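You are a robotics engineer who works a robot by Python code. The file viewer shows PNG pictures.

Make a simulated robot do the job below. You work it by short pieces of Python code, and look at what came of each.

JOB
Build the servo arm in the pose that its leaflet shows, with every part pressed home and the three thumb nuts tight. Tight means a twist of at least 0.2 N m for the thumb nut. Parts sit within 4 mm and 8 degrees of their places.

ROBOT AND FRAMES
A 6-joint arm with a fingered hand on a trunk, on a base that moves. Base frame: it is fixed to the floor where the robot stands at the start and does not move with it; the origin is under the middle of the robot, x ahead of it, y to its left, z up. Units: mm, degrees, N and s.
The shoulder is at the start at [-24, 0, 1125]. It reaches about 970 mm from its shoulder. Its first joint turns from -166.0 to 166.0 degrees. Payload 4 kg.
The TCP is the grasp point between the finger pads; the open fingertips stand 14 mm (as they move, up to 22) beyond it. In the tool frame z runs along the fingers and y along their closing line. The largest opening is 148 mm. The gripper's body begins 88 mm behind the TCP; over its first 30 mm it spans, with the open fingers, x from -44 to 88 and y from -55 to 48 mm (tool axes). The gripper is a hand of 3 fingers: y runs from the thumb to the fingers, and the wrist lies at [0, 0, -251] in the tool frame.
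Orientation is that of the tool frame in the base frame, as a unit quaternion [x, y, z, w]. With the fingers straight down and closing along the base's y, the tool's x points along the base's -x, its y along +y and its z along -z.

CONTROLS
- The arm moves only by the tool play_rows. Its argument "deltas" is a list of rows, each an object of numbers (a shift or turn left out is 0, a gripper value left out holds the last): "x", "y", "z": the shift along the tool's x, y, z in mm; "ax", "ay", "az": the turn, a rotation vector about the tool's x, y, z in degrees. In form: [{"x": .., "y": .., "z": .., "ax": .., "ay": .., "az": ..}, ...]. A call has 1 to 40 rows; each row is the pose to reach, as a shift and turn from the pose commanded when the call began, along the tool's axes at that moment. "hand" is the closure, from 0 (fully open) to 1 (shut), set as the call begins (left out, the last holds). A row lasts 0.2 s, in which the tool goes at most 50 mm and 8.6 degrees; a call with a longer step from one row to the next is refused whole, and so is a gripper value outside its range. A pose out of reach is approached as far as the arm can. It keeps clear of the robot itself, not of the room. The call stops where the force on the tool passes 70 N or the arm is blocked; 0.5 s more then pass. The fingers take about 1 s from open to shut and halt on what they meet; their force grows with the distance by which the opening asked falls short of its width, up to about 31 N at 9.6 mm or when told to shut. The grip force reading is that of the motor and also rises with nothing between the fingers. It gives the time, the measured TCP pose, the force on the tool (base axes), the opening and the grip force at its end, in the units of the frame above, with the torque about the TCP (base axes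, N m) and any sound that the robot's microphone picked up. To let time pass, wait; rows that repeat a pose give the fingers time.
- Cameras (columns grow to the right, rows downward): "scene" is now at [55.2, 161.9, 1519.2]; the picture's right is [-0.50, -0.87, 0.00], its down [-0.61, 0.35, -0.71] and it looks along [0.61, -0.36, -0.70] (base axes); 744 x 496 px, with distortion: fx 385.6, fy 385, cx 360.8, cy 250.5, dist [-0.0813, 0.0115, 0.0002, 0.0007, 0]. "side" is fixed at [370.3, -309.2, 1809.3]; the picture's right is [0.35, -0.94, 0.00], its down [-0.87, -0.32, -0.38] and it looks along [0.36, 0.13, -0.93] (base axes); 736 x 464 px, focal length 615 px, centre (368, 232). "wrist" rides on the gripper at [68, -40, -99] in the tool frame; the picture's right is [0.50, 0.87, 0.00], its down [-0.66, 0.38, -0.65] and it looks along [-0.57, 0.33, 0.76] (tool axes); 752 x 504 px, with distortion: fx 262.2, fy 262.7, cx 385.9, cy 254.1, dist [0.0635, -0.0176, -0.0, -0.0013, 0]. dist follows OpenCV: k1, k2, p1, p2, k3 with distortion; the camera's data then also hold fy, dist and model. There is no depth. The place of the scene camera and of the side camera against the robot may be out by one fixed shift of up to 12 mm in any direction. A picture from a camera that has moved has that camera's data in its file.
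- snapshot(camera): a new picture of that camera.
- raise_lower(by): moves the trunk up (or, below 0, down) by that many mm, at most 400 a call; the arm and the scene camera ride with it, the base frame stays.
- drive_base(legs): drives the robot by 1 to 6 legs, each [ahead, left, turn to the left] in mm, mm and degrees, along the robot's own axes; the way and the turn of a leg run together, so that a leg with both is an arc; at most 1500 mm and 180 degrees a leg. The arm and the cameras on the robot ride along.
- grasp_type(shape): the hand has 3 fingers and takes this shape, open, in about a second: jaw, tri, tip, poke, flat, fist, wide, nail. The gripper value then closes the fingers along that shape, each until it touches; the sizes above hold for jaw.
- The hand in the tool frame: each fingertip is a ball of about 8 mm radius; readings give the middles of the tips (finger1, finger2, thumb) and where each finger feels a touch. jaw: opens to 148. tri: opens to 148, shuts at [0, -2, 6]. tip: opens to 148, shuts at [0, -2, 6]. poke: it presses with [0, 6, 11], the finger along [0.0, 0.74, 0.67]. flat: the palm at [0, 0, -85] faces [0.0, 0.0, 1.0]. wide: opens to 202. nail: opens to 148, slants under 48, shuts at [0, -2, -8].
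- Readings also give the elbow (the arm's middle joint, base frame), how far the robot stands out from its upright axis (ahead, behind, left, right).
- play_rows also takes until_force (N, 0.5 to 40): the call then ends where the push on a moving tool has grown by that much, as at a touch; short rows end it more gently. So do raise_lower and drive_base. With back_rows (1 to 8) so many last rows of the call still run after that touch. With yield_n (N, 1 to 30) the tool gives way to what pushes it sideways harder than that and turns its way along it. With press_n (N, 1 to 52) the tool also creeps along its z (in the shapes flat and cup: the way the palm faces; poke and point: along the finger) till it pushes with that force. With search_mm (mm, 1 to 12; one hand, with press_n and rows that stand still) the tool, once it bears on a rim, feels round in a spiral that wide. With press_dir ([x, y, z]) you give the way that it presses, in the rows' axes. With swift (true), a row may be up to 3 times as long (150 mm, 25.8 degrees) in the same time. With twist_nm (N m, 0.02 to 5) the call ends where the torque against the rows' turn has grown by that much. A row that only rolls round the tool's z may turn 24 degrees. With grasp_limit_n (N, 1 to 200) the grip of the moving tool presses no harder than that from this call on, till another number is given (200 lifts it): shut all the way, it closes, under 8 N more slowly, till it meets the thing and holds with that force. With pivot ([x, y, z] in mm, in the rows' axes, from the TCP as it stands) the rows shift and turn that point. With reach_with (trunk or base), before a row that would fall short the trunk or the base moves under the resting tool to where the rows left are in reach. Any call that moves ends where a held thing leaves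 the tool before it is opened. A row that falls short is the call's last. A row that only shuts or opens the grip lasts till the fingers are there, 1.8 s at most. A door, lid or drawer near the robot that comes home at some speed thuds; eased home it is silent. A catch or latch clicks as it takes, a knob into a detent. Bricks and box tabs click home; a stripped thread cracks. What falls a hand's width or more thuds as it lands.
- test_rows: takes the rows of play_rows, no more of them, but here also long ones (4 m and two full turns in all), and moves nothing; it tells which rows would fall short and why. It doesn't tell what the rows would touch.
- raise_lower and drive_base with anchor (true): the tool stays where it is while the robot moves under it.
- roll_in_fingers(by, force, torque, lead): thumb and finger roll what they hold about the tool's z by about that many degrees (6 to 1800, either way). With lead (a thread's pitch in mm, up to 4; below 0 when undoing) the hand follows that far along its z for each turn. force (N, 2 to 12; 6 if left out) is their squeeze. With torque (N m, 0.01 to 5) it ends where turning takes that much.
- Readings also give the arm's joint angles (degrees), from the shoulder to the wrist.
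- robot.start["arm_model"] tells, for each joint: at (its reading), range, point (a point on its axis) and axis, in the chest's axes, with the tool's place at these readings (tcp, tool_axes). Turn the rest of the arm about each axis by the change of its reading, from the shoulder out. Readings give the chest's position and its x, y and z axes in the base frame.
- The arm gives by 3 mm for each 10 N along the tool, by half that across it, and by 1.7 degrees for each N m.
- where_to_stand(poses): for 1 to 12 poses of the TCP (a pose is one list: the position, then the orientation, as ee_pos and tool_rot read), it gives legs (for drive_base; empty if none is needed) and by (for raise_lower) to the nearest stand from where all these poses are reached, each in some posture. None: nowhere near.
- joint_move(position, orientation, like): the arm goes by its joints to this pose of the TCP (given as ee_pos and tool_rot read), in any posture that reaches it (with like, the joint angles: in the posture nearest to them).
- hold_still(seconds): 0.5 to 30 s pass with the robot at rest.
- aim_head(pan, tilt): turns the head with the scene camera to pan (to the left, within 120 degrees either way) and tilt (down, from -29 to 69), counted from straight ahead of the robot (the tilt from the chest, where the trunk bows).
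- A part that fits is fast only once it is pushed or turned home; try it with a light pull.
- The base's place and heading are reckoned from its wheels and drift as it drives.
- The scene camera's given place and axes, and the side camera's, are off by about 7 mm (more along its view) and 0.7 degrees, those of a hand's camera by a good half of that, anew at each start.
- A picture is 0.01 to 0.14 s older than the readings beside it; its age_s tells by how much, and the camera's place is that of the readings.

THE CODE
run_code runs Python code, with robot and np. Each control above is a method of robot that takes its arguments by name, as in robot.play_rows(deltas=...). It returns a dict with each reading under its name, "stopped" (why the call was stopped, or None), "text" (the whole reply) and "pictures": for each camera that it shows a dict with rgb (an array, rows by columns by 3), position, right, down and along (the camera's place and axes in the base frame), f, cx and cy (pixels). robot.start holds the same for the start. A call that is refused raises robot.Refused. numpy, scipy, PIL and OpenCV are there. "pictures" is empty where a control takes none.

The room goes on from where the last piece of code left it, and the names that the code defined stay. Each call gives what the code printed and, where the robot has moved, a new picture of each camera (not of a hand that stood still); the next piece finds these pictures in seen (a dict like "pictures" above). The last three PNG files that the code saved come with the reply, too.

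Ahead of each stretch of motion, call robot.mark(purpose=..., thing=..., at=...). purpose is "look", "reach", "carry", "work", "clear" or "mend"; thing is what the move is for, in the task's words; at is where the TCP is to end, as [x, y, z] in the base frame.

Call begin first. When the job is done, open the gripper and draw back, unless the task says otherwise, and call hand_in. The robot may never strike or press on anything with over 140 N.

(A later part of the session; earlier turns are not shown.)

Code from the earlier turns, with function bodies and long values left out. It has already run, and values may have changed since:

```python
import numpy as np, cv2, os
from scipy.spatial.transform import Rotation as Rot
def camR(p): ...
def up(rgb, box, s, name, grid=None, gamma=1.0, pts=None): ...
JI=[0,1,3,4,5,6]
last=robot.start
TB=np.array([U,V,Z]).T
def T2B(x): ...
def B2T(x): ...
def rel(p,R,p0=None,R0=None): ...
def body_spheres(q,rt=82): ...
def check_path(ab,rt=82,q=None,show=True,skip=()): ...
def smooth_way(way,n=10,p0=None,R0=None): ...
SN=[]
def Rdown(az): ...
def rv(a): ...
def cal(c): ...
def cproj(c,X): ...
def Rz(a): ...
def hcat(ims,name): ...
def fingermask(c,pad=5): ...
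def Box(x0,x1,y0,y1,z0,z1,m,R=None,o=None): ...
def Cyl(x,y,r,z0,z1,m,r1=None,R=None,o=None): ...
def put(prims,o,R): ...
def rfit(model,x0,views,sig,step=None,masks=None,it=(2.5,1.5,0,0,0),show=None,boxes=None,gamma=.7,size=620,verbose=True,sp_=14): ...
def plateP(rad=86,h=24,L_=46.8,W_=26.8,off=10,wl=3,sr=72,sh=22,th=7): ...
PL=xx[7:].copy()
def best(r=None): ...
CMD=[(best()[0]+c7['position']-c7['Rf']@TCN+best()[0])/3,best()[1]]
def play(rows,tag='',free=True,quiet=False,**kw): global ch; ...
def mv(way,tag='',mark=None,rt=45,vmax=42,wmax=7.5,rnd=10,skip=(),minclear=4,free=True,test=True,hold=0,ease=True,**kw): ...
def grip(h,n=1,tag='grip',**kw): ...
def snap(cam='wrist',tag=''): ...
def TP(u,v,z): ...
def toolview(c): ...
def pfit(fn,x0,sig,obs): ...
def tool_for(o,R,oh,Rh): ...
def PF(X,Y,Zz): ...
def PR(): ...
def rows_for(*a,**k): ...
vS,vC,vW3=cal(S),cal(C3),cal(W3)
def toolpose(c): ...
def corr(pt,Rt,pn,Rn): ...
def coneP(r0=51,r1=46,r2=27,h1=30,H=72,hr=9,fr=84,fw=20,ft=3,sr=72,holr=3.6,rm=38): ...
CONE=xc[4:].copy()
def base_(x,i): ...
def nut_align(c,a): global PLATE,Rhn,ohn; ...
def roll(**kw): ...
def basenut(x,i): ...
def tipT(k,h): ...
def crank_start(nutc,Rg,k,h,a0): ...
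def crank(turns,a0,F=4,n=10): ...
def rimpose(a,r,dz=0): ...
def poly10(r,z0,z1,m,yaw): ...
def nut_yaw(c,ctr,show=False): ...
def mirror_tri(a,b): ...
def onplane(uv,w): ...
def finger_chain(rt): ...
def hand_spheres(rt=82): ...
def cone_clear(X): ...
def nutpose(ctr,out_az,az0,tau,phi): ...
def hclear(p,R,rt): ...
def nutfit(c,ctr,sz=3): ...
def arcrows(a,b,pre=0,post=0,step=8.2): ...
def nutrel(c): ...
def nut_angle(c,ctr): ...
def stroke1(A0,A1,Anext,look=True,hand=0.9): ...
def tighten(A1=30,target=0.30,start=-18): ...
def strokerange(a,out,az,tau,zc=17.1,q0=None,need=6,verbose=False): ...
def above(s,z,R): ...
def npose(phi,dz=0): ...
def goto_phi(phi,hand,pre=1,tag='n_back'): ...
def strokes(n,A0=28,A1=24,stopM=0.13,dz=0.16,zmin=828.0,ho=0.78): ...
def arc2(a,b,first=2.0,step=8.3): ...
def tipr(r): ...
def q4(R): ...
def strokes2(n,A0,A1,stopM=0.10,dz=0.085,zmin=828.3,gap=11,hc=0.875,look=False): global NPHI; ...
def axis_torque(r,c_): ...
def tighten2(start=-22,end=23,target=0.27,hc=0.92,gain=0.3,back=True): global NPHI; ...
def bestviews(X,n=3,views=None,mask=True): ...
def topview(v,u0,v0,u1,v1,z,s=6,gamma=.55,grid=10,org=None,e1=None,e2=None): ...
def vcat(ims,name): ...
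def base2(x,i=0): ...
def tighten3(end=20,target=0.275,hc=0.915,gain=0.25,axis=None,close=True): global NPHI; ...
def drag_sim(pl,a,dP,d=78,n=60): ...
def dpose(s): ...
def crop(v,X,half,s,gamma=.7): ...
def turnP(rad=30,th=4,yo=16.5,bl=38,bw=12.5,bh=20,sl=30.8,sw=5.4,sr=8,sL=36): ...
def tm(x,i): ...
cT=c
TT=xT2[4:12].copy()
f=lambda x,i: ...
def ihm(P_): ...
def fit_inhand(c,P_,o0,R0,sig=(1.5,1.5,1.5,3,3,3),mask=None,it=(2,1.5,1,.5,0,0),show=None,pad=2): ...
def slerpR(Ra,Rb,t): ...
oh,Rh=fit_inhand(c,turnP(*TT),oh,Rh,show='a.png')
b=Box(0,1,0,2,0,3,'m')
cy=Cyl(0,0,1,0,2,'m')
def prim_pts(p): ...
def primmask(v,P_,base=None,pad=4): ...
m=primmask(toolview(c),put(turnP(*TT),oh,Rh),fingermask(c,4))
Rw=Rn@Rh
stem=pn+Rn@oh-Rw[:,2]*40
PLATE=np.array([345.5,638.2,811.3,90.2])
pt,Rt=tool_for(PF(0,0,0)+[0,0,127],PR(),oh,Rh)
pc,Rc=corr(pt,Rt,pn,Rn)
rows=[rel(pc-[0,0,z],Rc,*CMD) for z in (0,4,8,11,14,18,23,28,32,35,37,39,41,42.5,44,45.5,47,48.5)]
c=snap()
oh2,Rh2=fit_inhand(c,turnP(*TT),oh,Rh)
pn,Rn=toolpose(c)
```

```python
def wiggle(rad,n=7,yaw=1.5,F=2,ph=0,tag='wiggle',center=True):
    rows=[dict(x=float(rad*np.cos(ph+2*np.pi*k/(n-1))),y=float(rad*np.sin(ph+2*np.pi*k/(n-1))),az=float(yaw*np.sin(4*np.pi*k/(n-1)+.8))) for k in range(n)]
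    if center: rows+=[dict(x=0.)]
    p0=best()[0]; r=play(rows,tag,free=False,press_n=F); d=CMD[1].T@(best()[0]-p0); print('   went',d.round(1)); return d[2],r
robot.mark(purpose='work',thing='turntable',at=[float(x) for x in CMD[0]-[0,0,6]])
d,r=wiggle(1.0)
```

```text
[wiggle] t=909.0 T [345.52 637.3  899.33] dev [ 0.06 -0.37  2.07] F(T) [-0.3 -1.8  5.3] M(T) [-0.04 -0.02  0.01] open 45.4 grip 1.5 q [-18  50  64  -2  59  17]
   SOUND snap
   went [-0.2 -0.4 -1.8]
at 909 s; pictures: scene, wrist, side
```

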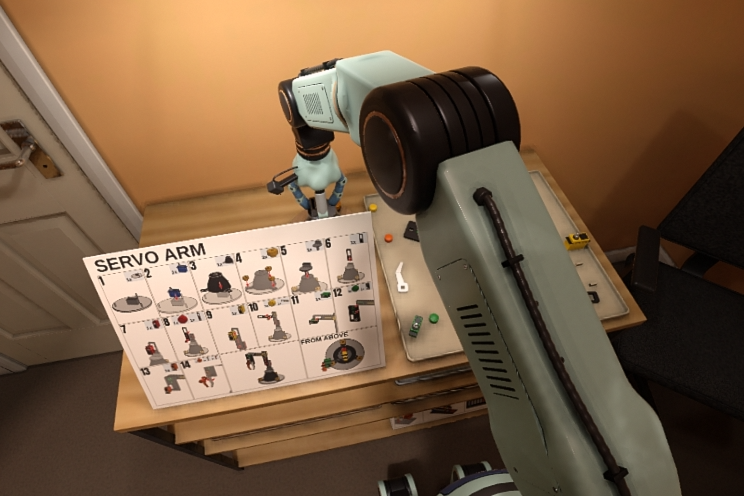

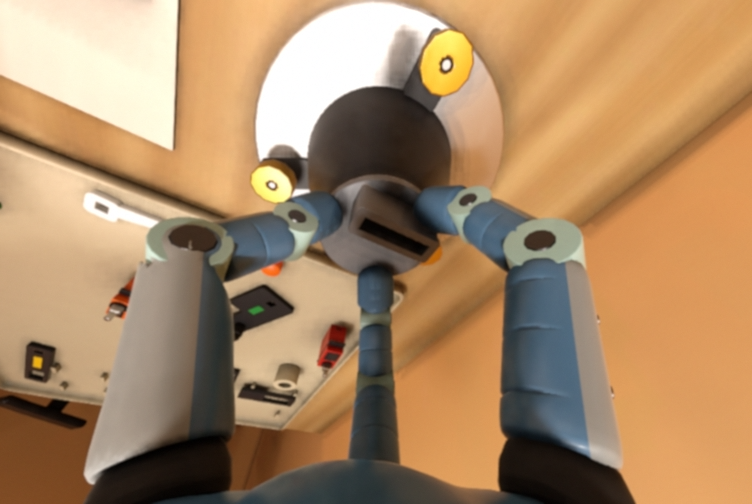

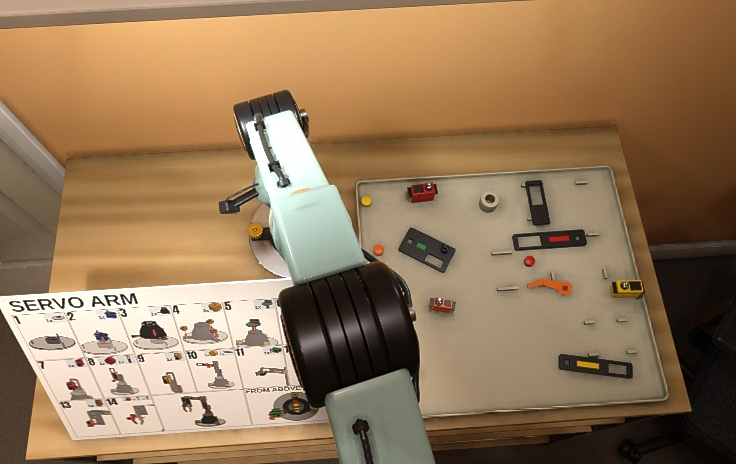

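```python
c=snap(); f6=lambda x,i:put(turnP(*TT),T2B(x[:3]),rv(T2B(np.r_[x[4:6],0]))@TB@Rz(x[3]))
x=rfit(f6,np.r_[PLATE[:2],891,90,0,0],[cal(c)],[2,2,3,3,1,1],masks=[fingermask(c,2)],it=(2,1,.5,0,0),show='a.png'); print(last['fingertips'],last.get('touch'))
m=primmask(cal(c),f6(x,0),fingermask(c,4))
xb=rfit(base2,PLATE,[cal(c)],[2,2,.5,2],masks=[m],it=(1,.5,0,0))
```

```text
fit [345.61 637.41 892.05  89.62  -0.27   0.44] 
   +- [0.07 0.05 0.1  0.13 0.11 0.09] res [5.1] last step 0.07
[[25.2, 13.5, 5.5], [-23.6, 11.4, 4.3], [-0.6, -27.0, 4.2]] [[24.7, 12.8, 8.7], [-24.8, 12.8, 10.3], [-0.2, -26.3, 9.3]]
fit [346.07 637.68 811.34  90.25] 
   +- [0.02 0.02 0.05 0.03] res [14.2] last step 0.03
at 909 s; pictures: a.png
```

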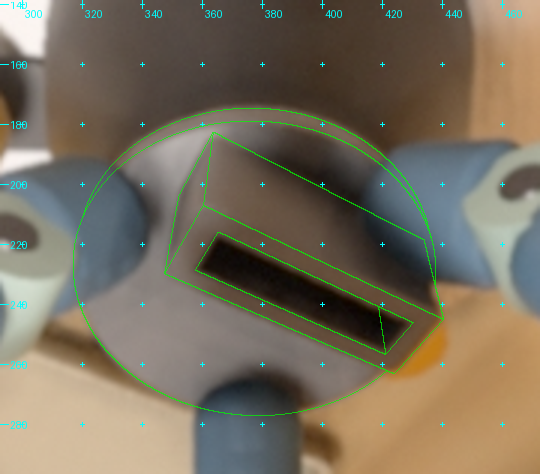

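```python
PLATE=np.array([345.8,637.6,811.3,90.1])
def linkP(x0,x1,w,t,holes,m='l'):
    """flat part along x, front face at z=0, back at z=-t; holes: (xc,yc,lx,ly) sorted along x"""
    P_=[]; x=x0
    for xc,yc,lx,ly in holes:
        P_+=[Box(x,xc-lx/2+.0,-w/2,w/2,-t,0,m),Box(xc-lx/2-.01,xc+lx/2+.01,-w/2,yc-ly/2,-t,0,m),Box(xc-lx/2-.01,xc+lx/2+.01,yc+ly/2,w/2,-t,0,m)]; x=xc+lx/2
    return P_+[Box(x,x1,-w/2,w/2,-t,0,m)]
def brkP(top=27.5,bot=60.5,w=30,t=4.6,wl=40.8,ww=20.6): return linkP(-bot,top,w,t,[(0,0,wl,ww)])
def bm(x,i): return put(brkP(*x[4:10]),T2B(x[:3]),TB@Rz(x[3]))
vs=[cal(SN[15]),cal(SN[18]),cal(cT),vS]
xB=rfit(bm,np.r_[774.3,677.5,815,90,27.5,60.5,30,4.6,40.8,20.6],vs,[2,2,2,2,1,1,.5,.5,.5,.5],masks=[None,None,fingermask(cT,3),None],it=(2,1,.5,0,0),show='a.png',size=420)
hcat([topview(cal(SN[15]),735,605,825,735,810.5,5),topview(cal(cT),735,605,825,735,810.5,5),topview(vS,735,605,825,735,810.5,5)],'b.png')
```

```text
fit [773.23 674.21 818.76  89.5   27.49  58.57  28.66   8.95  41.01  21.82] 
   +- [0.04 0.1  0.08 0.03 0.1  0.09 0.06 0.11 0.13 0.08] res [9.3, 8.4, 9.5, 13.2] last step 0.32
at 909 s; pictures: a.png, b.png
```

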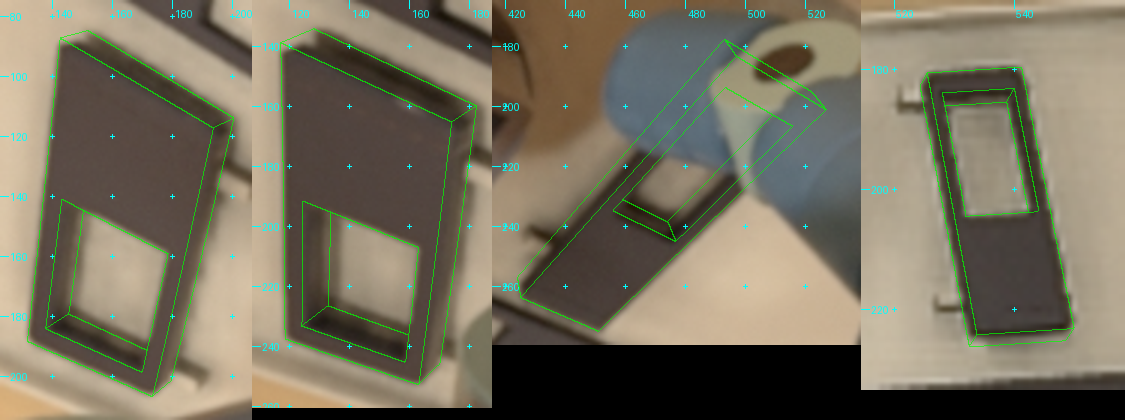

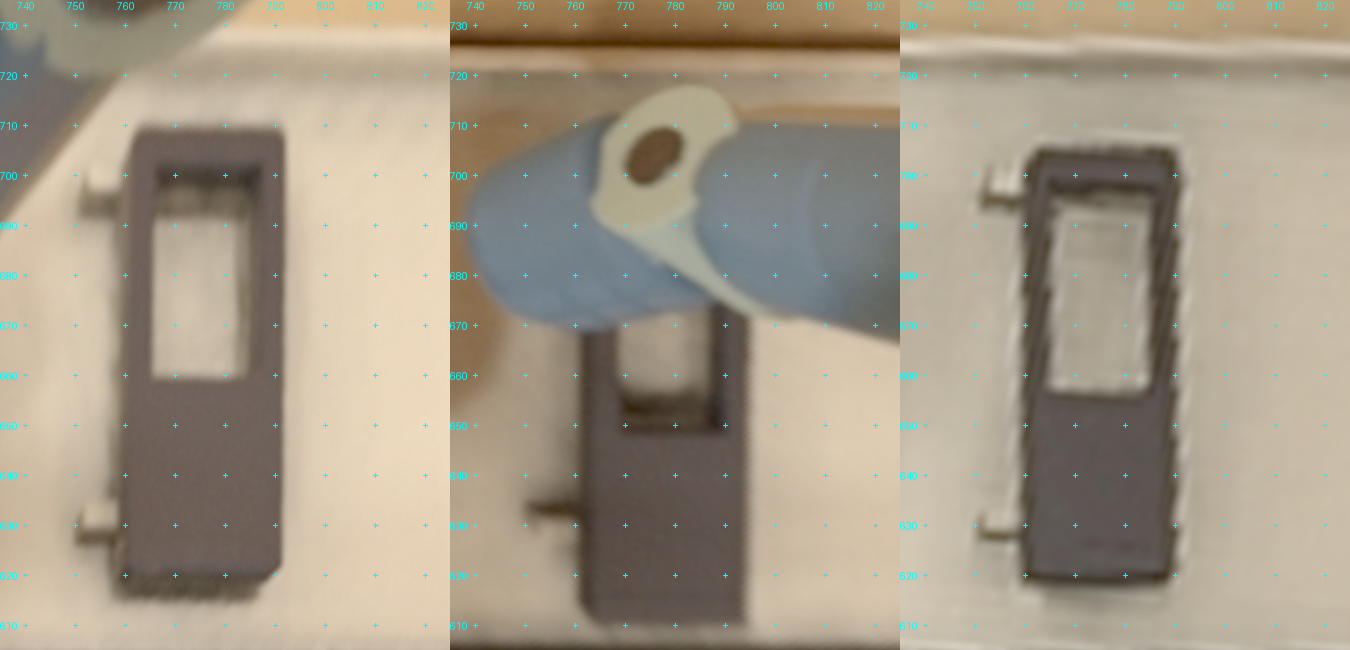

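```python
p,R=CMD[0].copy(),CMD[1].copy()
robot.mark(purpose='clear',thing='turntable',at=[float(x) for x in p+[0,0,42]])
r=play([rel(p+[0,0,z],R,*CMD) for z in (3,8,22,42)],'turn_rel',hand=0.52)
Rt=Rdown(90)
way=[(TP(380,640,965),Rdown(165)),(TP(700,665,935),Rdown(95)),(TP(781,670,895),Rt),(TP(781,670,858),Rt)]
mv(way,'to_brk',mark=('reach','bracket'),rt=44,skip=('cone',),rnd=6,hold=1)
c=snap(); cB=c
xB=rfit(bm,np.r_[774,675.5,816.5,90,27.5,58.5,29.5,6,41,20.8],[cal(c),cal(SN[15]),vS],[2,2,1,1,1,1,.5,.3,.5,.3],masks=[fingermask(c,3),None,None],it=(2,1,.5,0,0),show='a.png',size=520)
```

```text
[turn_rel] t=910.3 T [345.8  637.86 939.1 ] dev [ 0.24  0.29 -0.64] F(T) [-0.6  0.7  0.3] M(T) [ 0.01 -0.04  0.  ] open 70.7 grip 0.1 q [-18  47  63  -2  63  17]
[to_brk] t=913.7 T [781.66 671.28 858.92] dev [0.66 1.28 0.92] F(T) [ 0.6 -0.5 -0.3] M(T) [ 0.02 -0.01  0.  ] open 70.7 grip 0.0 q [19 72 24  2 76 66]
fit [773.39 674.87 817.07  89.54  28.41  58.73  30.07   6.36  40.18  20.72] 
   +- [0.03 0.1  0.07 0.04 0.11 0.15 0.05 0.13 0.18 0.07] res [6.7, 10.4, 13.5] last step 0.18
at 914 s; pictures: scene, wrist, side, a.png
```

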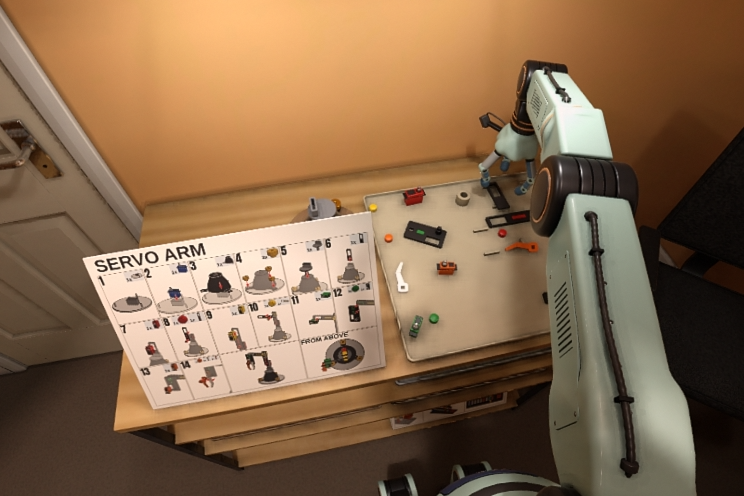

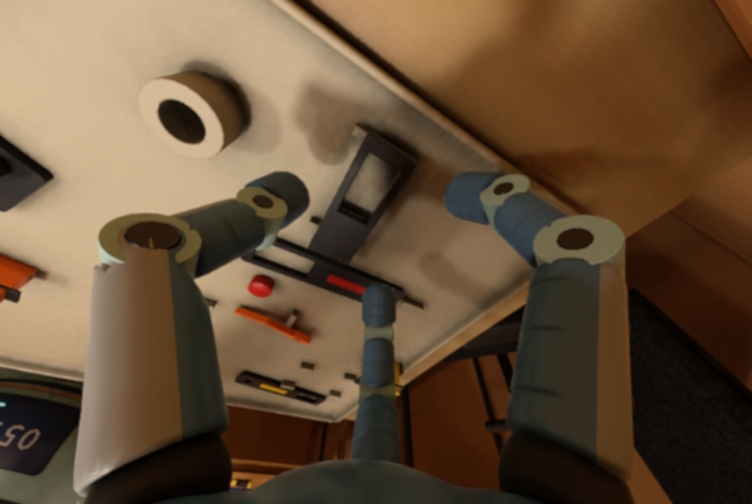

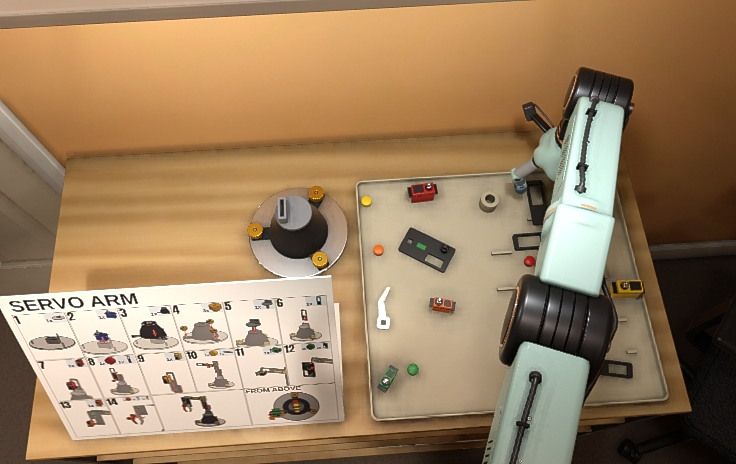

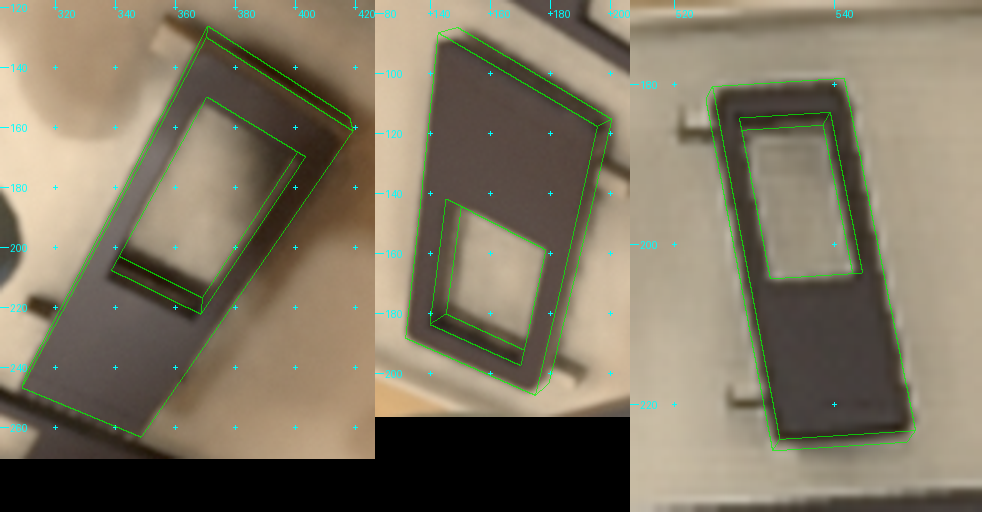

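```python
BK=xB[4:10].copy(); BK[3]=6.0; BK[4]=40.6
pn,Rn=toolpose(c); Rt=Rdown(89.5); pt=TP(780.8,670.5,819.8); pc,Rc=corr(pt,Rt,pn,Rn)
rows=[rel(pc+[0,0,z],Rc,*CMD) for z in (30,18,9,4,1.5,0)]
r=play(rows,'brk_down',until_force=2); print(r['fingertips'],r.get('touch'))
r=grip(0.77,1)
c=snap(); pn,Rn=toolpose(c)
oh,Rh=fit_inhand(c,brkP(*BK),Rn.T@(T2B(xB[:3])-pn),Rn.T@TB@Rz(xB[3]),sig=(3,3,2,4,4,4),show='a.png'); print(B2T(pn+Rn@oh),B2T((Rn@Rh)[:,2]))
```

```text
[brk_down] t=915.9 T [779.94 670.75 820.31] dev [-0.41  1.65  1.52] F(T) [-0.4 -0.8  0.3] M(T) [ 0.02 -0.04 -0.02] open 70.7 grip 0.0 q [19 76 22  3 74 67]
[[37.1, 20.4, 6.5], [-38.2, 21.3, 5.6], [-0.1, -42.8, 5.4]] None
[grip] t=917.2 T [779.79 670.76 820.36] dev [-0.43  1.17  1.11] F(T) [-0.2  0.4  0.2] M(T) [ 0.02  0.   -0.02] open 34.4 grip 15.2 q [19 76 22  3 74 67]
   meanF(T) [0.44 0.1  0.16]
   tips [[4.7, 9.9, -1.4], [-5.1, 9.8, -1.3], [0.4, -25.1, 5.8]] touch [[2.9, 8.3, -1.2], [-4.1, 9.3, -1.4], [0.3, -21.1, 3.8]]
fit [ 2.62 -5.8   4.93 -3.89 -6.91  0.41] 
   +- [0.12 0.08 0.22 0.49 0.29 0.11] res [6.3] last step 0.73
[774.32 673.96 815.71] [-0.07  0.12  0.99]
at 917 s; pictures: scene, wrist, side, a.png
```

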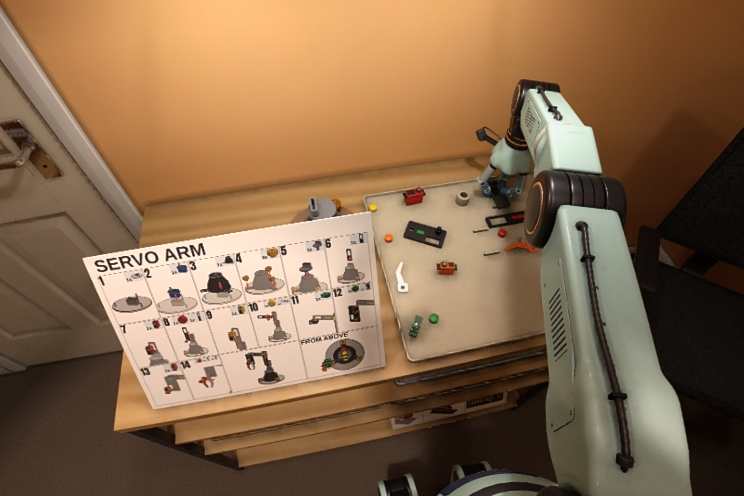

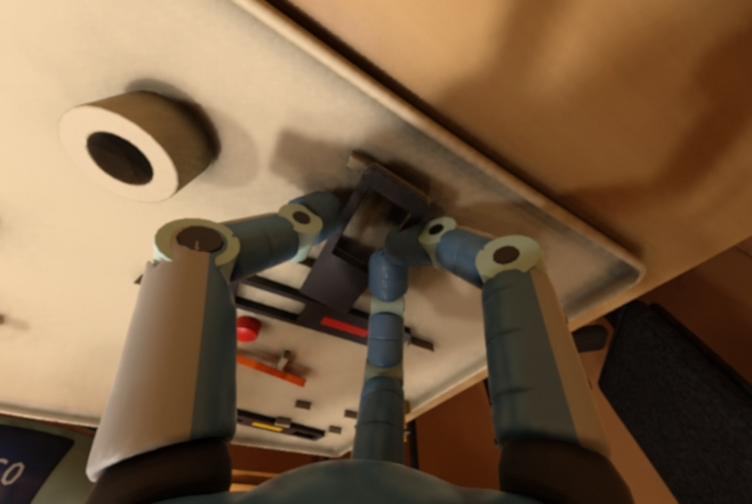

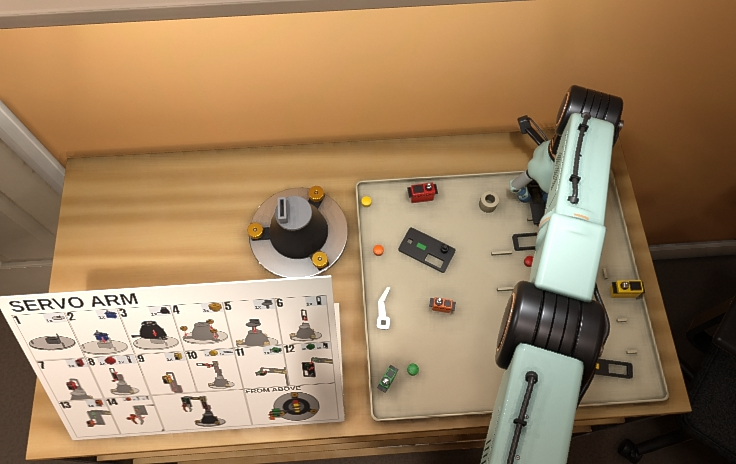

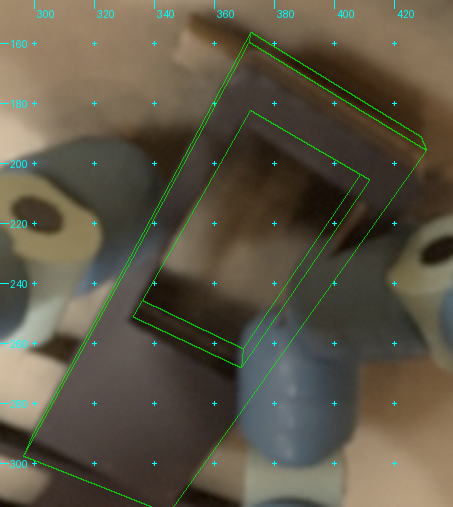

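```python
R00=Rn.T@TB@Rz(xB[3])
oh,Rh=fit_inhand(c,brkP(*BK),np.array([3.5,-6.5,-1.0]),rv([-11,0,0])@R00,sig=(2,2,2,4,3,3),show='a.png'); print(B2T(pn+Rn@oh),B2T((Rn@Rh)[:,2]))
p0,R0=CMD[0].copy(),CMD[1].copy()
robot.mark(purpose='carry',thing='bracket',at=[float(x) for x in p0+[0,0,50]])
r=play([rel(p0+T2B([0,-v_,z]),R0,*CMD) for v_,z in ((0,3),(0,9),(0,18),(2,32),(6,50))],'brk_lift'); print(r['fingertips'],r.get('touch'))
c=snap(); oh,Rh=fit_inhand(c,brkP(*BK),oh,Rh,sig=(2,2,2,4,4,4),show='b.png'); print(Rot.from_matrix(Rh@R00.T).as_rotvec(degrees=True))
```

```text
fit [ 2.99 -6.74  0.11  2.07 -2.91  0.62] 
   +- [0.12 0.08 0.21 0.51 0.26 0.12] res [5.6] last step 0.48
[773.4  674.32 820.52] [-0.15  0.05  0.99]
[brk_lift] t=918.7 T [781.57 664.2  869.69] dev [1.34 0.61 0.44] F(T) [ 0.9 -0.3 -1.1] M(T) [0.02 0.   0.  ] open 33.7 grip 3.6 q [20 68 32  3 73 67]
[[12.7, 12.2, 2.6], [-11.5, 11.7, 2.7], [0.6, -26.3, 6.1]] [[13.1, 8.8, 2.6], [-11.5, 10.0, 3.1], [0.3, -20.0, 4.9]]
fit [ 1.17 -5.39  3.02  6.03  2.27 -0.16] 
   +- [0.05 0.03 0.09 0.25 0.15 0.07] res [8.0] last step 0.33
[-2.89 -0.69  0.19]
at 919 s; pictures: scene, wrist, side, a.png, b.png
```

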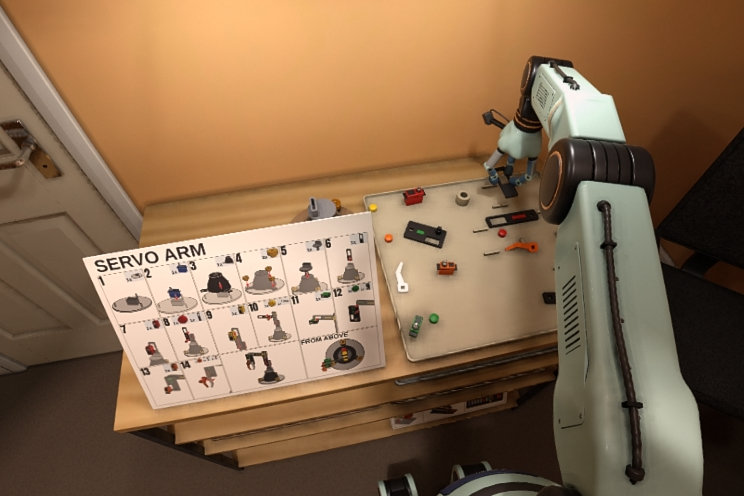

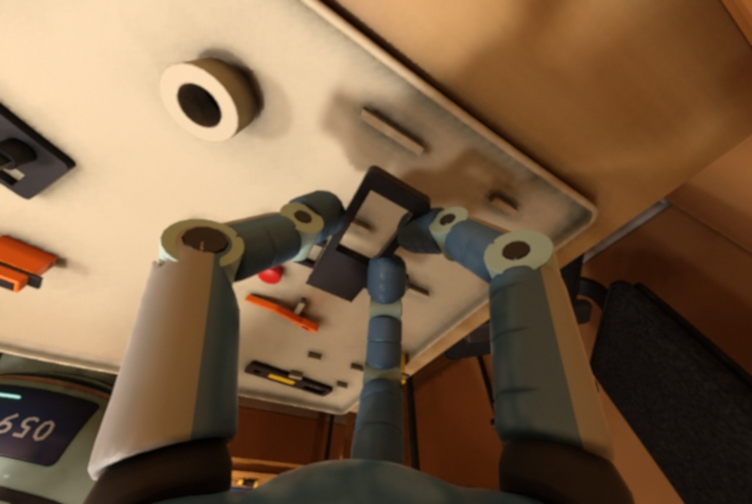

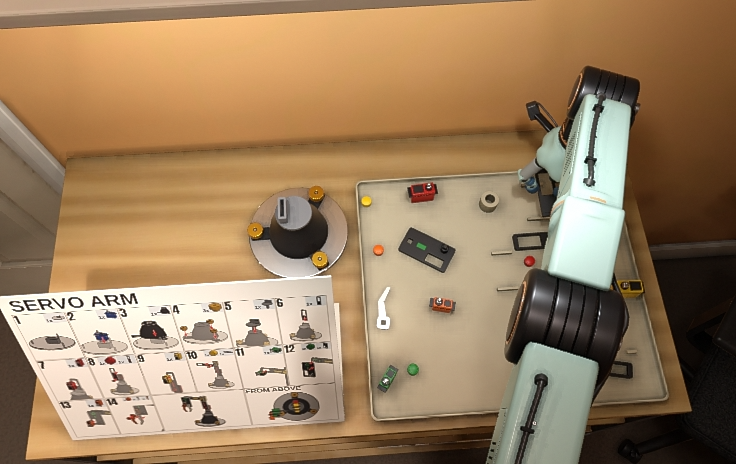

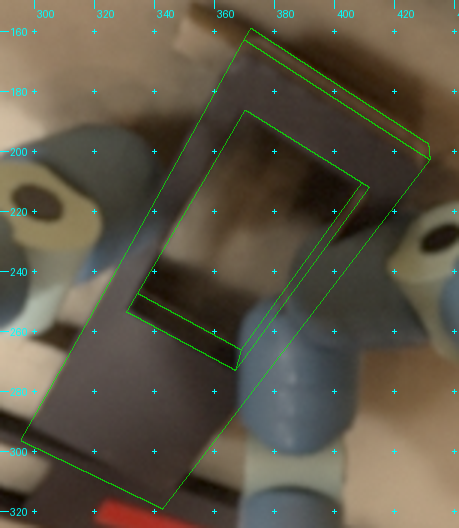

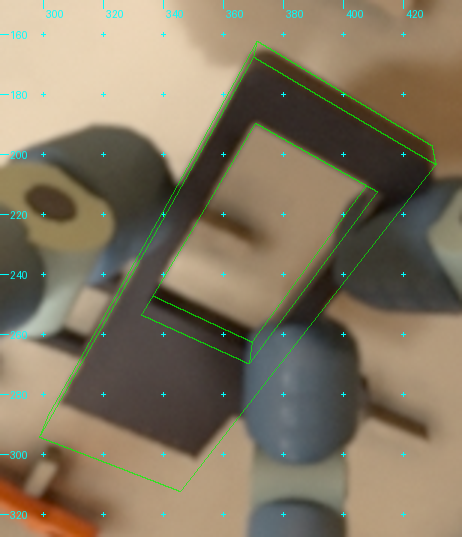

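```python
tv=toolview(c)
def pose_from_pts(v,o0,R0,obs,sig=(4,4,4,8,8,8)):
    fn=lambda x:(x[:3],rv(x[3:6])@R0)
    x=pfit(fn,np.r_[o0,0,0,0],sig,[(v,X,uv) for X,uv in obs]); return fn(x)
print(Rh.round(2))
o1,R1=pose_from_pts(tv,oh,Rh,[((-58.7,15,0),(306.3,282.4)),((-58.7,-15,0),(351.3,300.8)),((20.3,10.35,0),(370.3,190)),((20.3,-10.35,0),(411.7,212.7))])
oh,Rh=fit_inhand(c,brkP(*BK),o1,R1,sig=(2,2,2,4,4,4),show='a.png',it=(1,.5,0,0)); print(Rot.from_matrix(Rh@R00.T).as_rotvec(degrees=True))
print(last['text'])
```

```text
[[ 1.    0.    0.02]
 [ 0.   -1.   -0.05]
 [ 0.02  0.05 -1.  ]]
pfit [ 1.78 -5.06  4.42 -1.22  7.64 -1.68] res [ 0.2  0.1 -0.2 -0.1 -0.1 -0.1  0.1  0. ]
fit [ 1.26 -4.97  4.91 -0.33 -0.89  0.33] 
   +- [0.08 0.04 0.15 0.21 0.1  0.05] res [8.6] last step 0.05
[-4.44  6.09 -1.02]
time_s: 918.7
ee_pos: [931.8, -428.5, 869.6]
tool_rot: [0.977, 0.212, 0.001, -0.002]
wrist_force: [0.1, -0.9, -1.1]
torque: [0.01, -0.02, 0.0]
opening: 33.7
grip_force: 3.6
shape: tip
fingertips: [[12.7, 12.2, 2.6], [-11.5, 11.7, 2.7], [0.6, -26.3, 6.1]]
touch: [[13.1, 8.8, 2.6], [-11.5, 10.0, 3.1], [0.3, -20.0, 4.9]]
joint angles: [19.7, 68.1, 0.0, 31.6, 2.9, 73.1, 66.6]
elbow: [591.3, -437.3, 1183.3]
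joints allow a turn about the tool's z of: [100.0, -240.0]
trunk travel left (down, up): [-275.0, 42.0]
robot x, y, heading: [240.9, -440.9, 21.6]
stands out: [741.0, 278.0, 344.0, 289.0]
chest position: [190.7, -463.0, 1129.7]
chest axes: [[0.9227, 0.3621, -0.1322], [-0.3653, 0.9309, 0.0], [0.123, 0.0483, 0.9912]]
head pan, tilt: [-8.0, 55.0]
stops so far: 2
at 919 s; pictures: a.png
```

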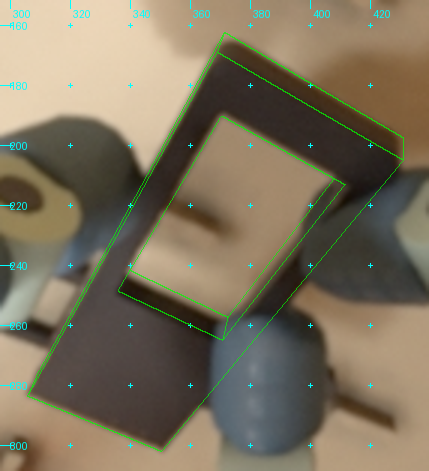

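```python
r=grip(0.86,1,grasp_limit_n=7)
c=snap(); oh,Rh=fit_inhand(c,brkP(*BK),oh,Rh,sig=(2,2,2,4,4,4),show='a.png',it=(4,3,2,1,.5,0,0)); print(Rot.from_matrix(Rh@R00.T).as_rotvec(degrees=True))
```

```text
[grip] t=919.4 T [781.61 664.3  869.65] dev [0.98 0.53 0.27] F(T) [-0.4 -0.3  0. ] M(T) [ 0.03 -0.01 -0.03] open 31.6 grip 7.4 q [20 68 31  3 73 67]
   meanF(T) [ 0.4   0.45 -0.34]
   tips [[14.2, 12.2, 2.9], [-13.4, 11.7, 3.5], [-0.8, -26.2, 7.8]] touch [[13.7, 9.6, 4.1], [-14.3, 9.1, 4.1], [0.7, -20.0, 6.6]]
fit [ 0.41 -4.71  6.22  0.58  0.63  0.78] 
   +- [0.09 0.05 0.17 0.24 0.11 0.06] res [8.6] last step 0.2
[-3.91  6.69 -0.19]
at 919 s; pictures: scene, wrist, side, a.png
```

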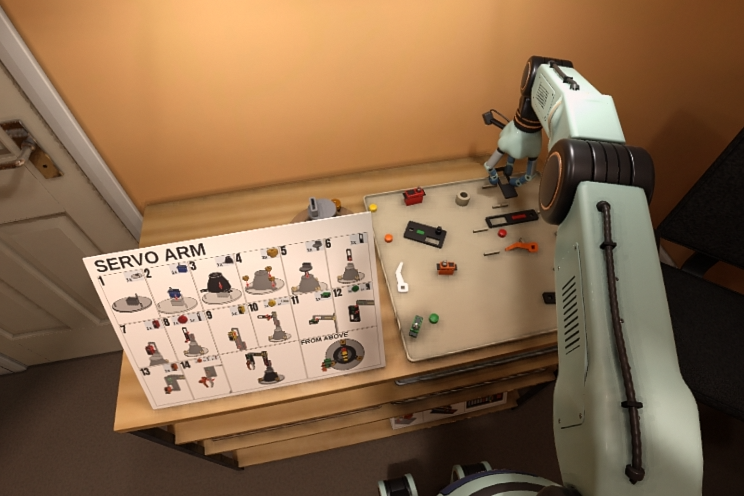

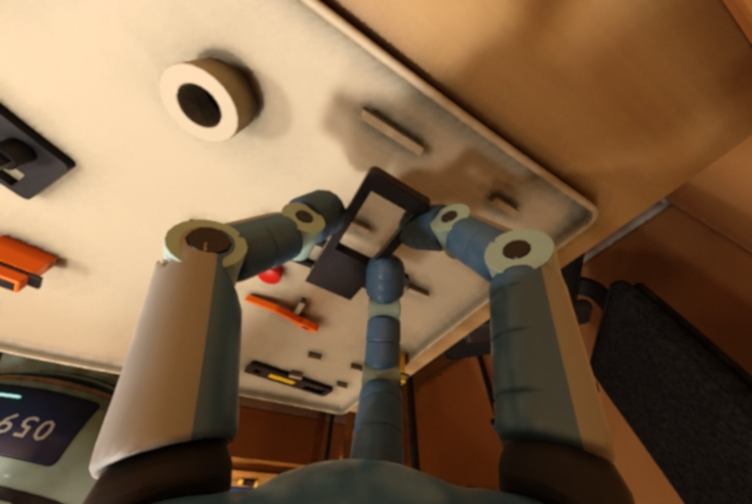

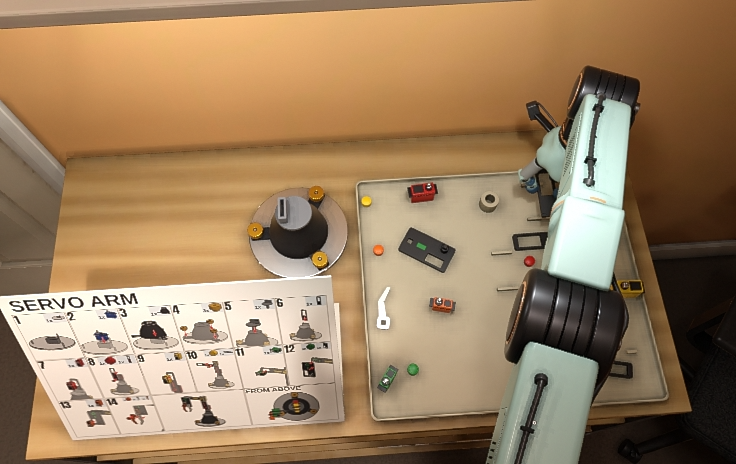

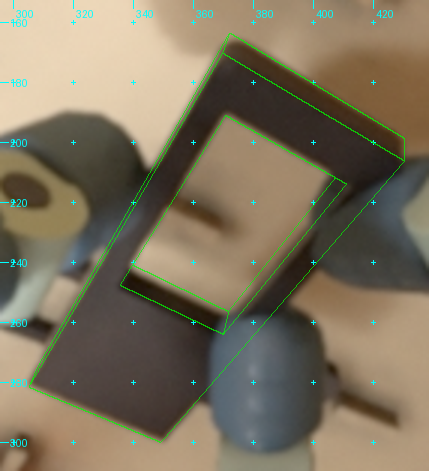

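```python
def sdist(X,P_):
    X=np.asarray(X,float); D=[]
    for p in P_:
        q=(X-p['o'])@p['R']; lo,hi=p['lo'],p['hi']
        if p['t']=='b': d=np.abs(q-(lo+hi)/2)-(hi-lo)/2
        else:
            t=np.clip((q[:,2]-lo[2])/(hi[2]-lo[2]),0,1); d=np.c_[np.hypot(q[:,0],q[:,1])-(p['r']+(p['r1']-p['r'])*t),np.abs(q[:,2]-(lo[2]+hi[2])/2)-(hi[2]-lo[2])/2]
        D.append(np.linalg.norm(np.maximum(d,0),axis=1)+np.minimum(d.max(1),0))
    return np.min(D,0)
BUILT=[('turn',turnP(*TT),np.array([0,0,80.7]),np.eye(3))]   # name, prims, origin and axes in the plate frame
def built(x=None,skip=()):
    x=PLATE if x is None else x; o=T2B(x[:3]); R=TB@Rz(x[3]); P_=base2(x)
    for n,p,oo,RR in BUILT:
        if n not in skip: P_=P_+put(p,o+R@oo,R@RR)
    return P_
def dense(P_):
    out=[]
    for p in P_:
        X=prim_pts(p); out.append(X)
        if p['t']=='b': out+=[X+(X[np.arange(8)^k]-X)*t for k in (1,2,4) for t in (.25,.5)]
    return np.concatenate(out)
def hand_pts(tips=None,rt=30):
    """spheres of the hand; with tip readings the chains are bent to them"""
    if tips is None: return hand_spheres(rt)
    tips=np.array(tips,float); rr=np.maximum(np.hypot(tips[:,0],tips[:,1]),8); H=hand_spheres(rr)
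    for k in range(3):
        e=tips[k]-H[9*k+8,:3]; H[9*k:9*k+9,:3]+=np.array([0,.1,.2,.4,.5,.6,.7,.85,1])[:,None]*e
    return H
def pathclear(way,H,held=None,rnd=6,skip=()):
    if isinstance(way,tuple): way=[way]
    w=smooth_way(way,rnd,*CMD) if len(way)>1 and rnd else way; rows,ab=rows_for(w,*CMD,vmax=25,wmax=6); B_=built(skip=skip)
    a=[round(float((sdist(p+H[:,:3]@R.T,B_)-H[:,3]).min())) for p,R in ab]; print('hand',a)
    print('floor',[round(float(((p+H[:,:3]@R.T)[:,2]-H[:,3]).min())) for p,R in ab])
    if held is not None:
        X=dense(held); print('part',[round(float(sdist(p+X@R.T,B_).min())) for p,R in ab]); print('part low',[round(float((p+X@R.T)[:,2].min())) for p,R in ab])
    qs,e,out=check_path(ab,30,skip=('cone',)); return qs
def RP(xdir,front=(0,-1,0)):
    """axes (in the plate frame) of a part whose x runs along xdir and whose front faces -Y"""
    x=np.array(xdir,float); z=np.array(front,float); return np.array([x,np.cross(z,x),z]).T
RB=RP([0,0,1]); oB=np.array([0,13.0,80.7+58.7])
def target(o,Rp,d=(0,0,0)): return tool_for(PF(*(np.array(o)+d)),PR()@Rp,oh,Rh)
pt,Rt=target(oB,RB,(0,0,31)); p0,R0=CMD[0].copy(),CMD[1].copy(); print(B2T(pt),B2T(Rt[:,2]))
way=[(TP(760,660,915),slerpR(R0,Rt,.08)),(TP(560,650,985),slerpR(R0,Rt,.55)),(TP(400,644,1005),Rt),(pt+[0,0,18],Rt),(pt,Rt)]
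H=hand_pts(last['fingertips']); held=put(brkP(*BK),oh,Rh)
qs=pathclear(way,H,held); print(np.array(qs)[::4][:,JI].round())
pe,Re=target(oB,RB); print('seated hand clearance',(sdist(pe+H[:,:3]@Re.T,built())-H[:,3]).round(0))
```

```text
[338.66 642.73 981.96] [-0.99 -0.07 -0.11]
hand [302, 301, 291, 278, 265, 251, 238, 226, 216, 206, 191, 177, 165, 153, 142, 133, 121, 110, 101, 90, 79, 64, 46, 37]
floor [867, 890, 904, 911, 917, 924, 930, 936, 943, 949, 954, 957, 958, 958, 959, 957, 957, 956, 956, 957, 956, 954, 944, 934]
part [329, 323, 309, 292, 275, 260, 245, 231, 217, 203, 189, 177, 165, 150, 133, 116, 99, 83, 69, 57, 49, 33, 21, 11]
part low [862, 882, 893, 897, 901, 905, 909, 913, 917, 922, 927, 930, 931, 932, 933, 934, 936, 938, 941, 944, 945, 943, 933, 923]
rows 24 ikerr 0.0 maxdq 7.2 qend [  4.  65.   0.  57.  78.  95. -40.] {'leaflet': (124, 31, 23), 'table': (67, 17, 0), 'wall': (81, 31, 0)}
[[ 20.  64.  37.   5.  71.  64.]
 [ 21.  50.  60.  26.  61.  38.]
 [ 20.  46.  71.  46.  64.  10.]
 [ 18.  47.  73.  61.  74. -12.]
 [ 14.  55.  67.  70.  87. -29.]
 [  8.  64.  55.  76.  99. -38.]]
seated hand clearance [100.  96.  89.  83.  75.  67.  60.  52.  44.  59.  44.  31.  19.  17.  18.  12.  11.  17.  78.  70.  63.  59.  51.  43.  36.  31.  29.  69. 103.
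 133. 168. 142. 132.]
at 919 s; pictures: none, as the robot has not moved
```

```python
mv(way,'brk_carry',mark=('carry','bracket'),rt=28,skip=('cone',),rnd=6,hold=1,vmax=36,wmax=6.5); print(last['fingertips'],last.get('touch'))
c=snap(); cs=snap('side'); cc=snap('scene')
oh,Rh=fit_inhand(c,brkP(*BK),oh,Rh,sig=(2,2,2,4,4,4),show='a.png',it=(3,2,1,.5,0,0))
up(c['rgb'],(200,130,560,440),3,'b.png',gamma=.7,grid=20)
```

```text
[brk_carry] t=924.2 T [338.61 644.   982.45] dev [-0.05  1.27  0.5 ] F(T) [-0.3  0.6  0.1] M(T) [ 0.01 -0.   -0.01] open 31.9 grip 7.2 q [  4  65  57  78  95 -40]
[[15.3, 11.2, 3.5], [-13.0, 13.3, 2.7], [0.2, -24.2, 5.8]] [[15.9, 10.0, 4.1], [-13.2, 10.2, 3.2], [0.3, -19.8, 6.1]]
fit [ 1.43 -4.58  4.77  0.18  0.08 -0.58] 
   +- [0.09 0.04 0.15 0.21 0.09 0.05] res [8.7] last step 0.2
at 924 s; pictures: scene, wrist, side, a.png, b.png
```

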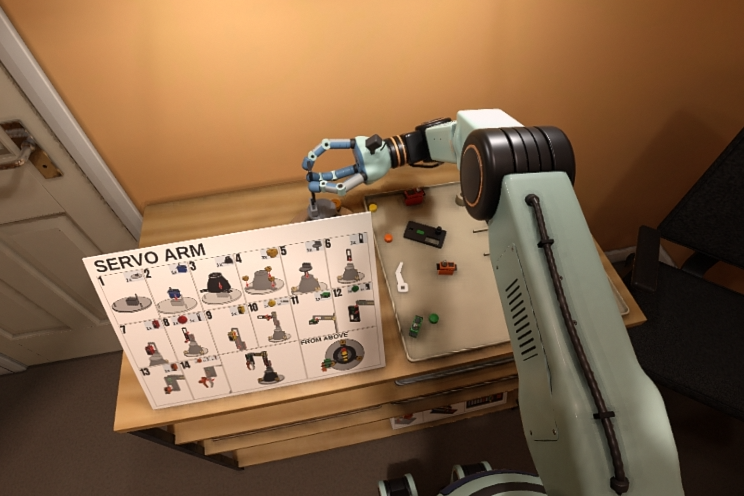

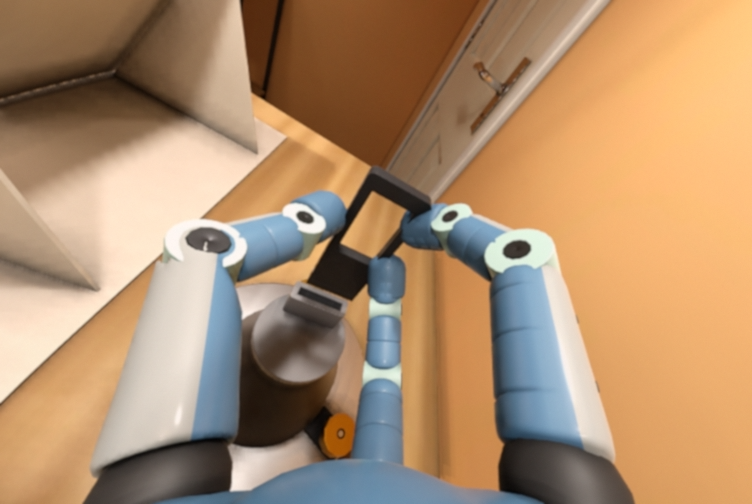

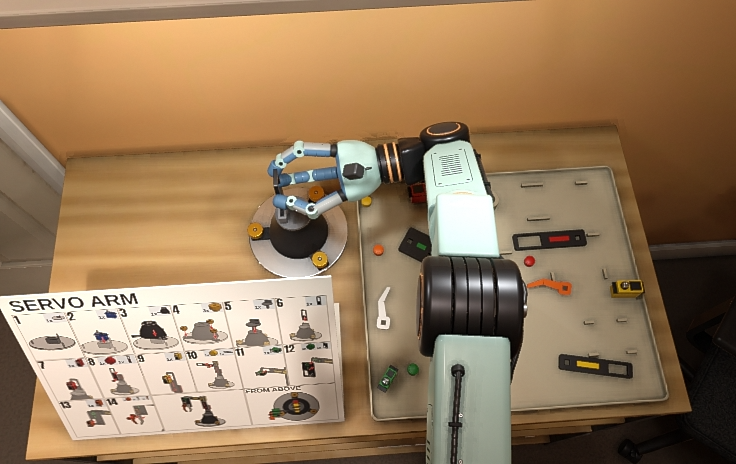

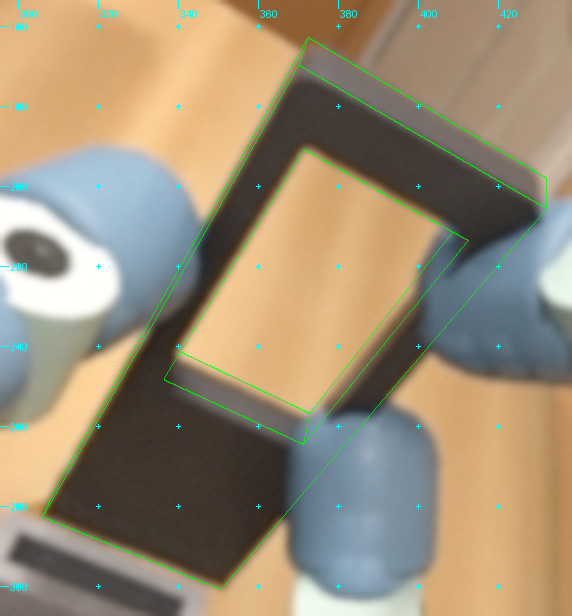

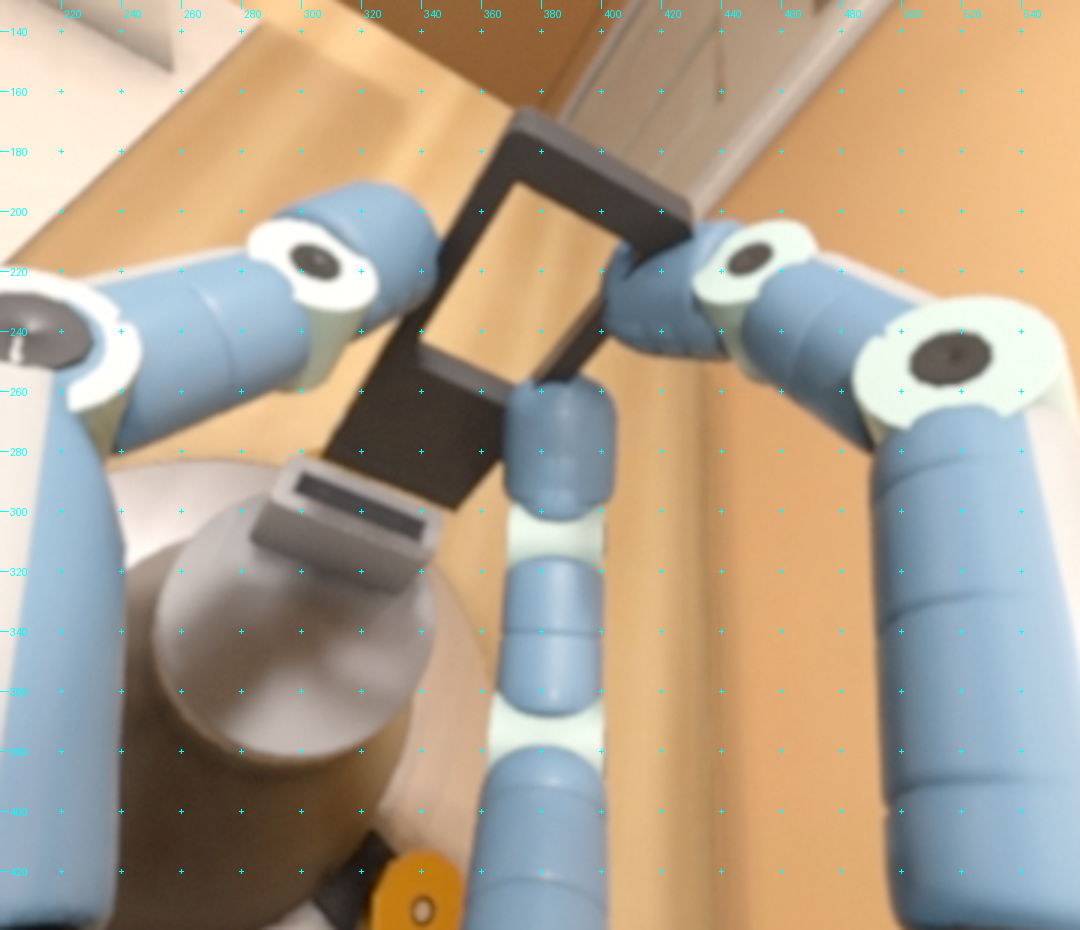

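```python
def armmask(v,pad=2,r=None):
    r=r or last; p,R=best(r); H=hand_pts(r['fingertips']); X=np.c_[p+H[:,:3]@R.T,H[:,3]]
    Bs=body_spheres(np.array(r['joint angles'],float),30)[len(H):]; m=np.full(v['rgb'].shape[:2],255,np.uint8)
    segs=[(X[9*k+j],X[9*k+j+1]) for k in range(3) for j in range(8)]+[(X[27+j],X[28+j]) for j in range(3)]+[(X[31],X[32])]+[(Bs[j],Bs[j+1]) for j in range(4)]
    for a,b in segs:
        for t in np.linspace(0,1,5):
            s=a+(b-a)*t; z=(s[:3]-v['position'])@v['along']
            if z>100: uv=cproj(v,s[:3])[0]; cv2.circle(m,(int(round(uv[0])),int(round(uv[1]))),int(round(v['f']*s[3]/z+pad)),0,-1)
    return m
def fixedviews():
    a=dict(vS); a['rgb']=snap('side')['rgb']; b=dict(vC); b['rgb']=snap('scene')['rgb']; return a,b
vs_,vc_=fixedviews()
pn,Rn=toolpose(c); ow,Rw=pn+Rn@oh,Rn@Rh
def sm(x,i):
    d=0 if i==0 else x[10:13]
    return put(brkP(*x[13:19]),ow+x[:3]+d,rv(x[3:6])@Rw)+put(turnP(*TT),T2B(x[6:9])+[0,0,80.7]+d,TB@Rz(x[9]))
x=rfit(sm,np.r_[np.zeros(6),PLATE,0,0,0,BK],[cal(c),vs_],[2]*3+[3]*3+[2,2,1,1.5]+[1]*3+[.7,.7,.3,.3,.4,.3],step=[.25]*3+[.4]*3+[.25,.25,.25,.4]+[.3]*3+[.25]*6,masks=[fingermask(c,1),armmask(vs_,0)],it=(2,1,.5,0,0),show='a.png')
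def rel_report(ow,Rw,xb,o,Rp):
    Rb=TB@Rz(xb[3]); e=Rb.T@(ow-T2B(xb[:3]))-o; a=Rot.from_matrix(Rb.T@Rw@Rp.T).as_rotvec(degrees=True); print('part minus seat (plate XYZ)',e,'turn',a); return e,a
o2,R2=ow+x[:3],rv(x[3:6])@Rw
e,a=rel_report(o2,R2,x[6:10],oB,RB); rel_report(o2-R2[:,0]*x[14],R2,x[6:10],oB-[0,0,58.7],RB)
```

```text
fit [  0.27  -0.7    0.23  -0.67  -0.13   0.78 346.78 638.39 809.24  89.75  -0.28   0.17   0.18  28.2   56.69  29.97   6.1   41.52  20.96] 
   +- [0.03 0.07 0.06 0.09 0.04 0.12 0.06 0.04 0.1  0.12 0.33 0.29 0.66 0.06 0.13 0.06 0.07 0.09 0.07] res [6.5, 24.4] last step 0.09
part minus seat (plate XYZ) [ 0.64 -0.52 35.28] turn [-0.35 -0.5   1.44]
part minus seat (plate XYZ) [ 1.14 -0.85 37.3 ] turn [-0.35 -0.5   1.44]
at 924 s; pictures: a.png
```

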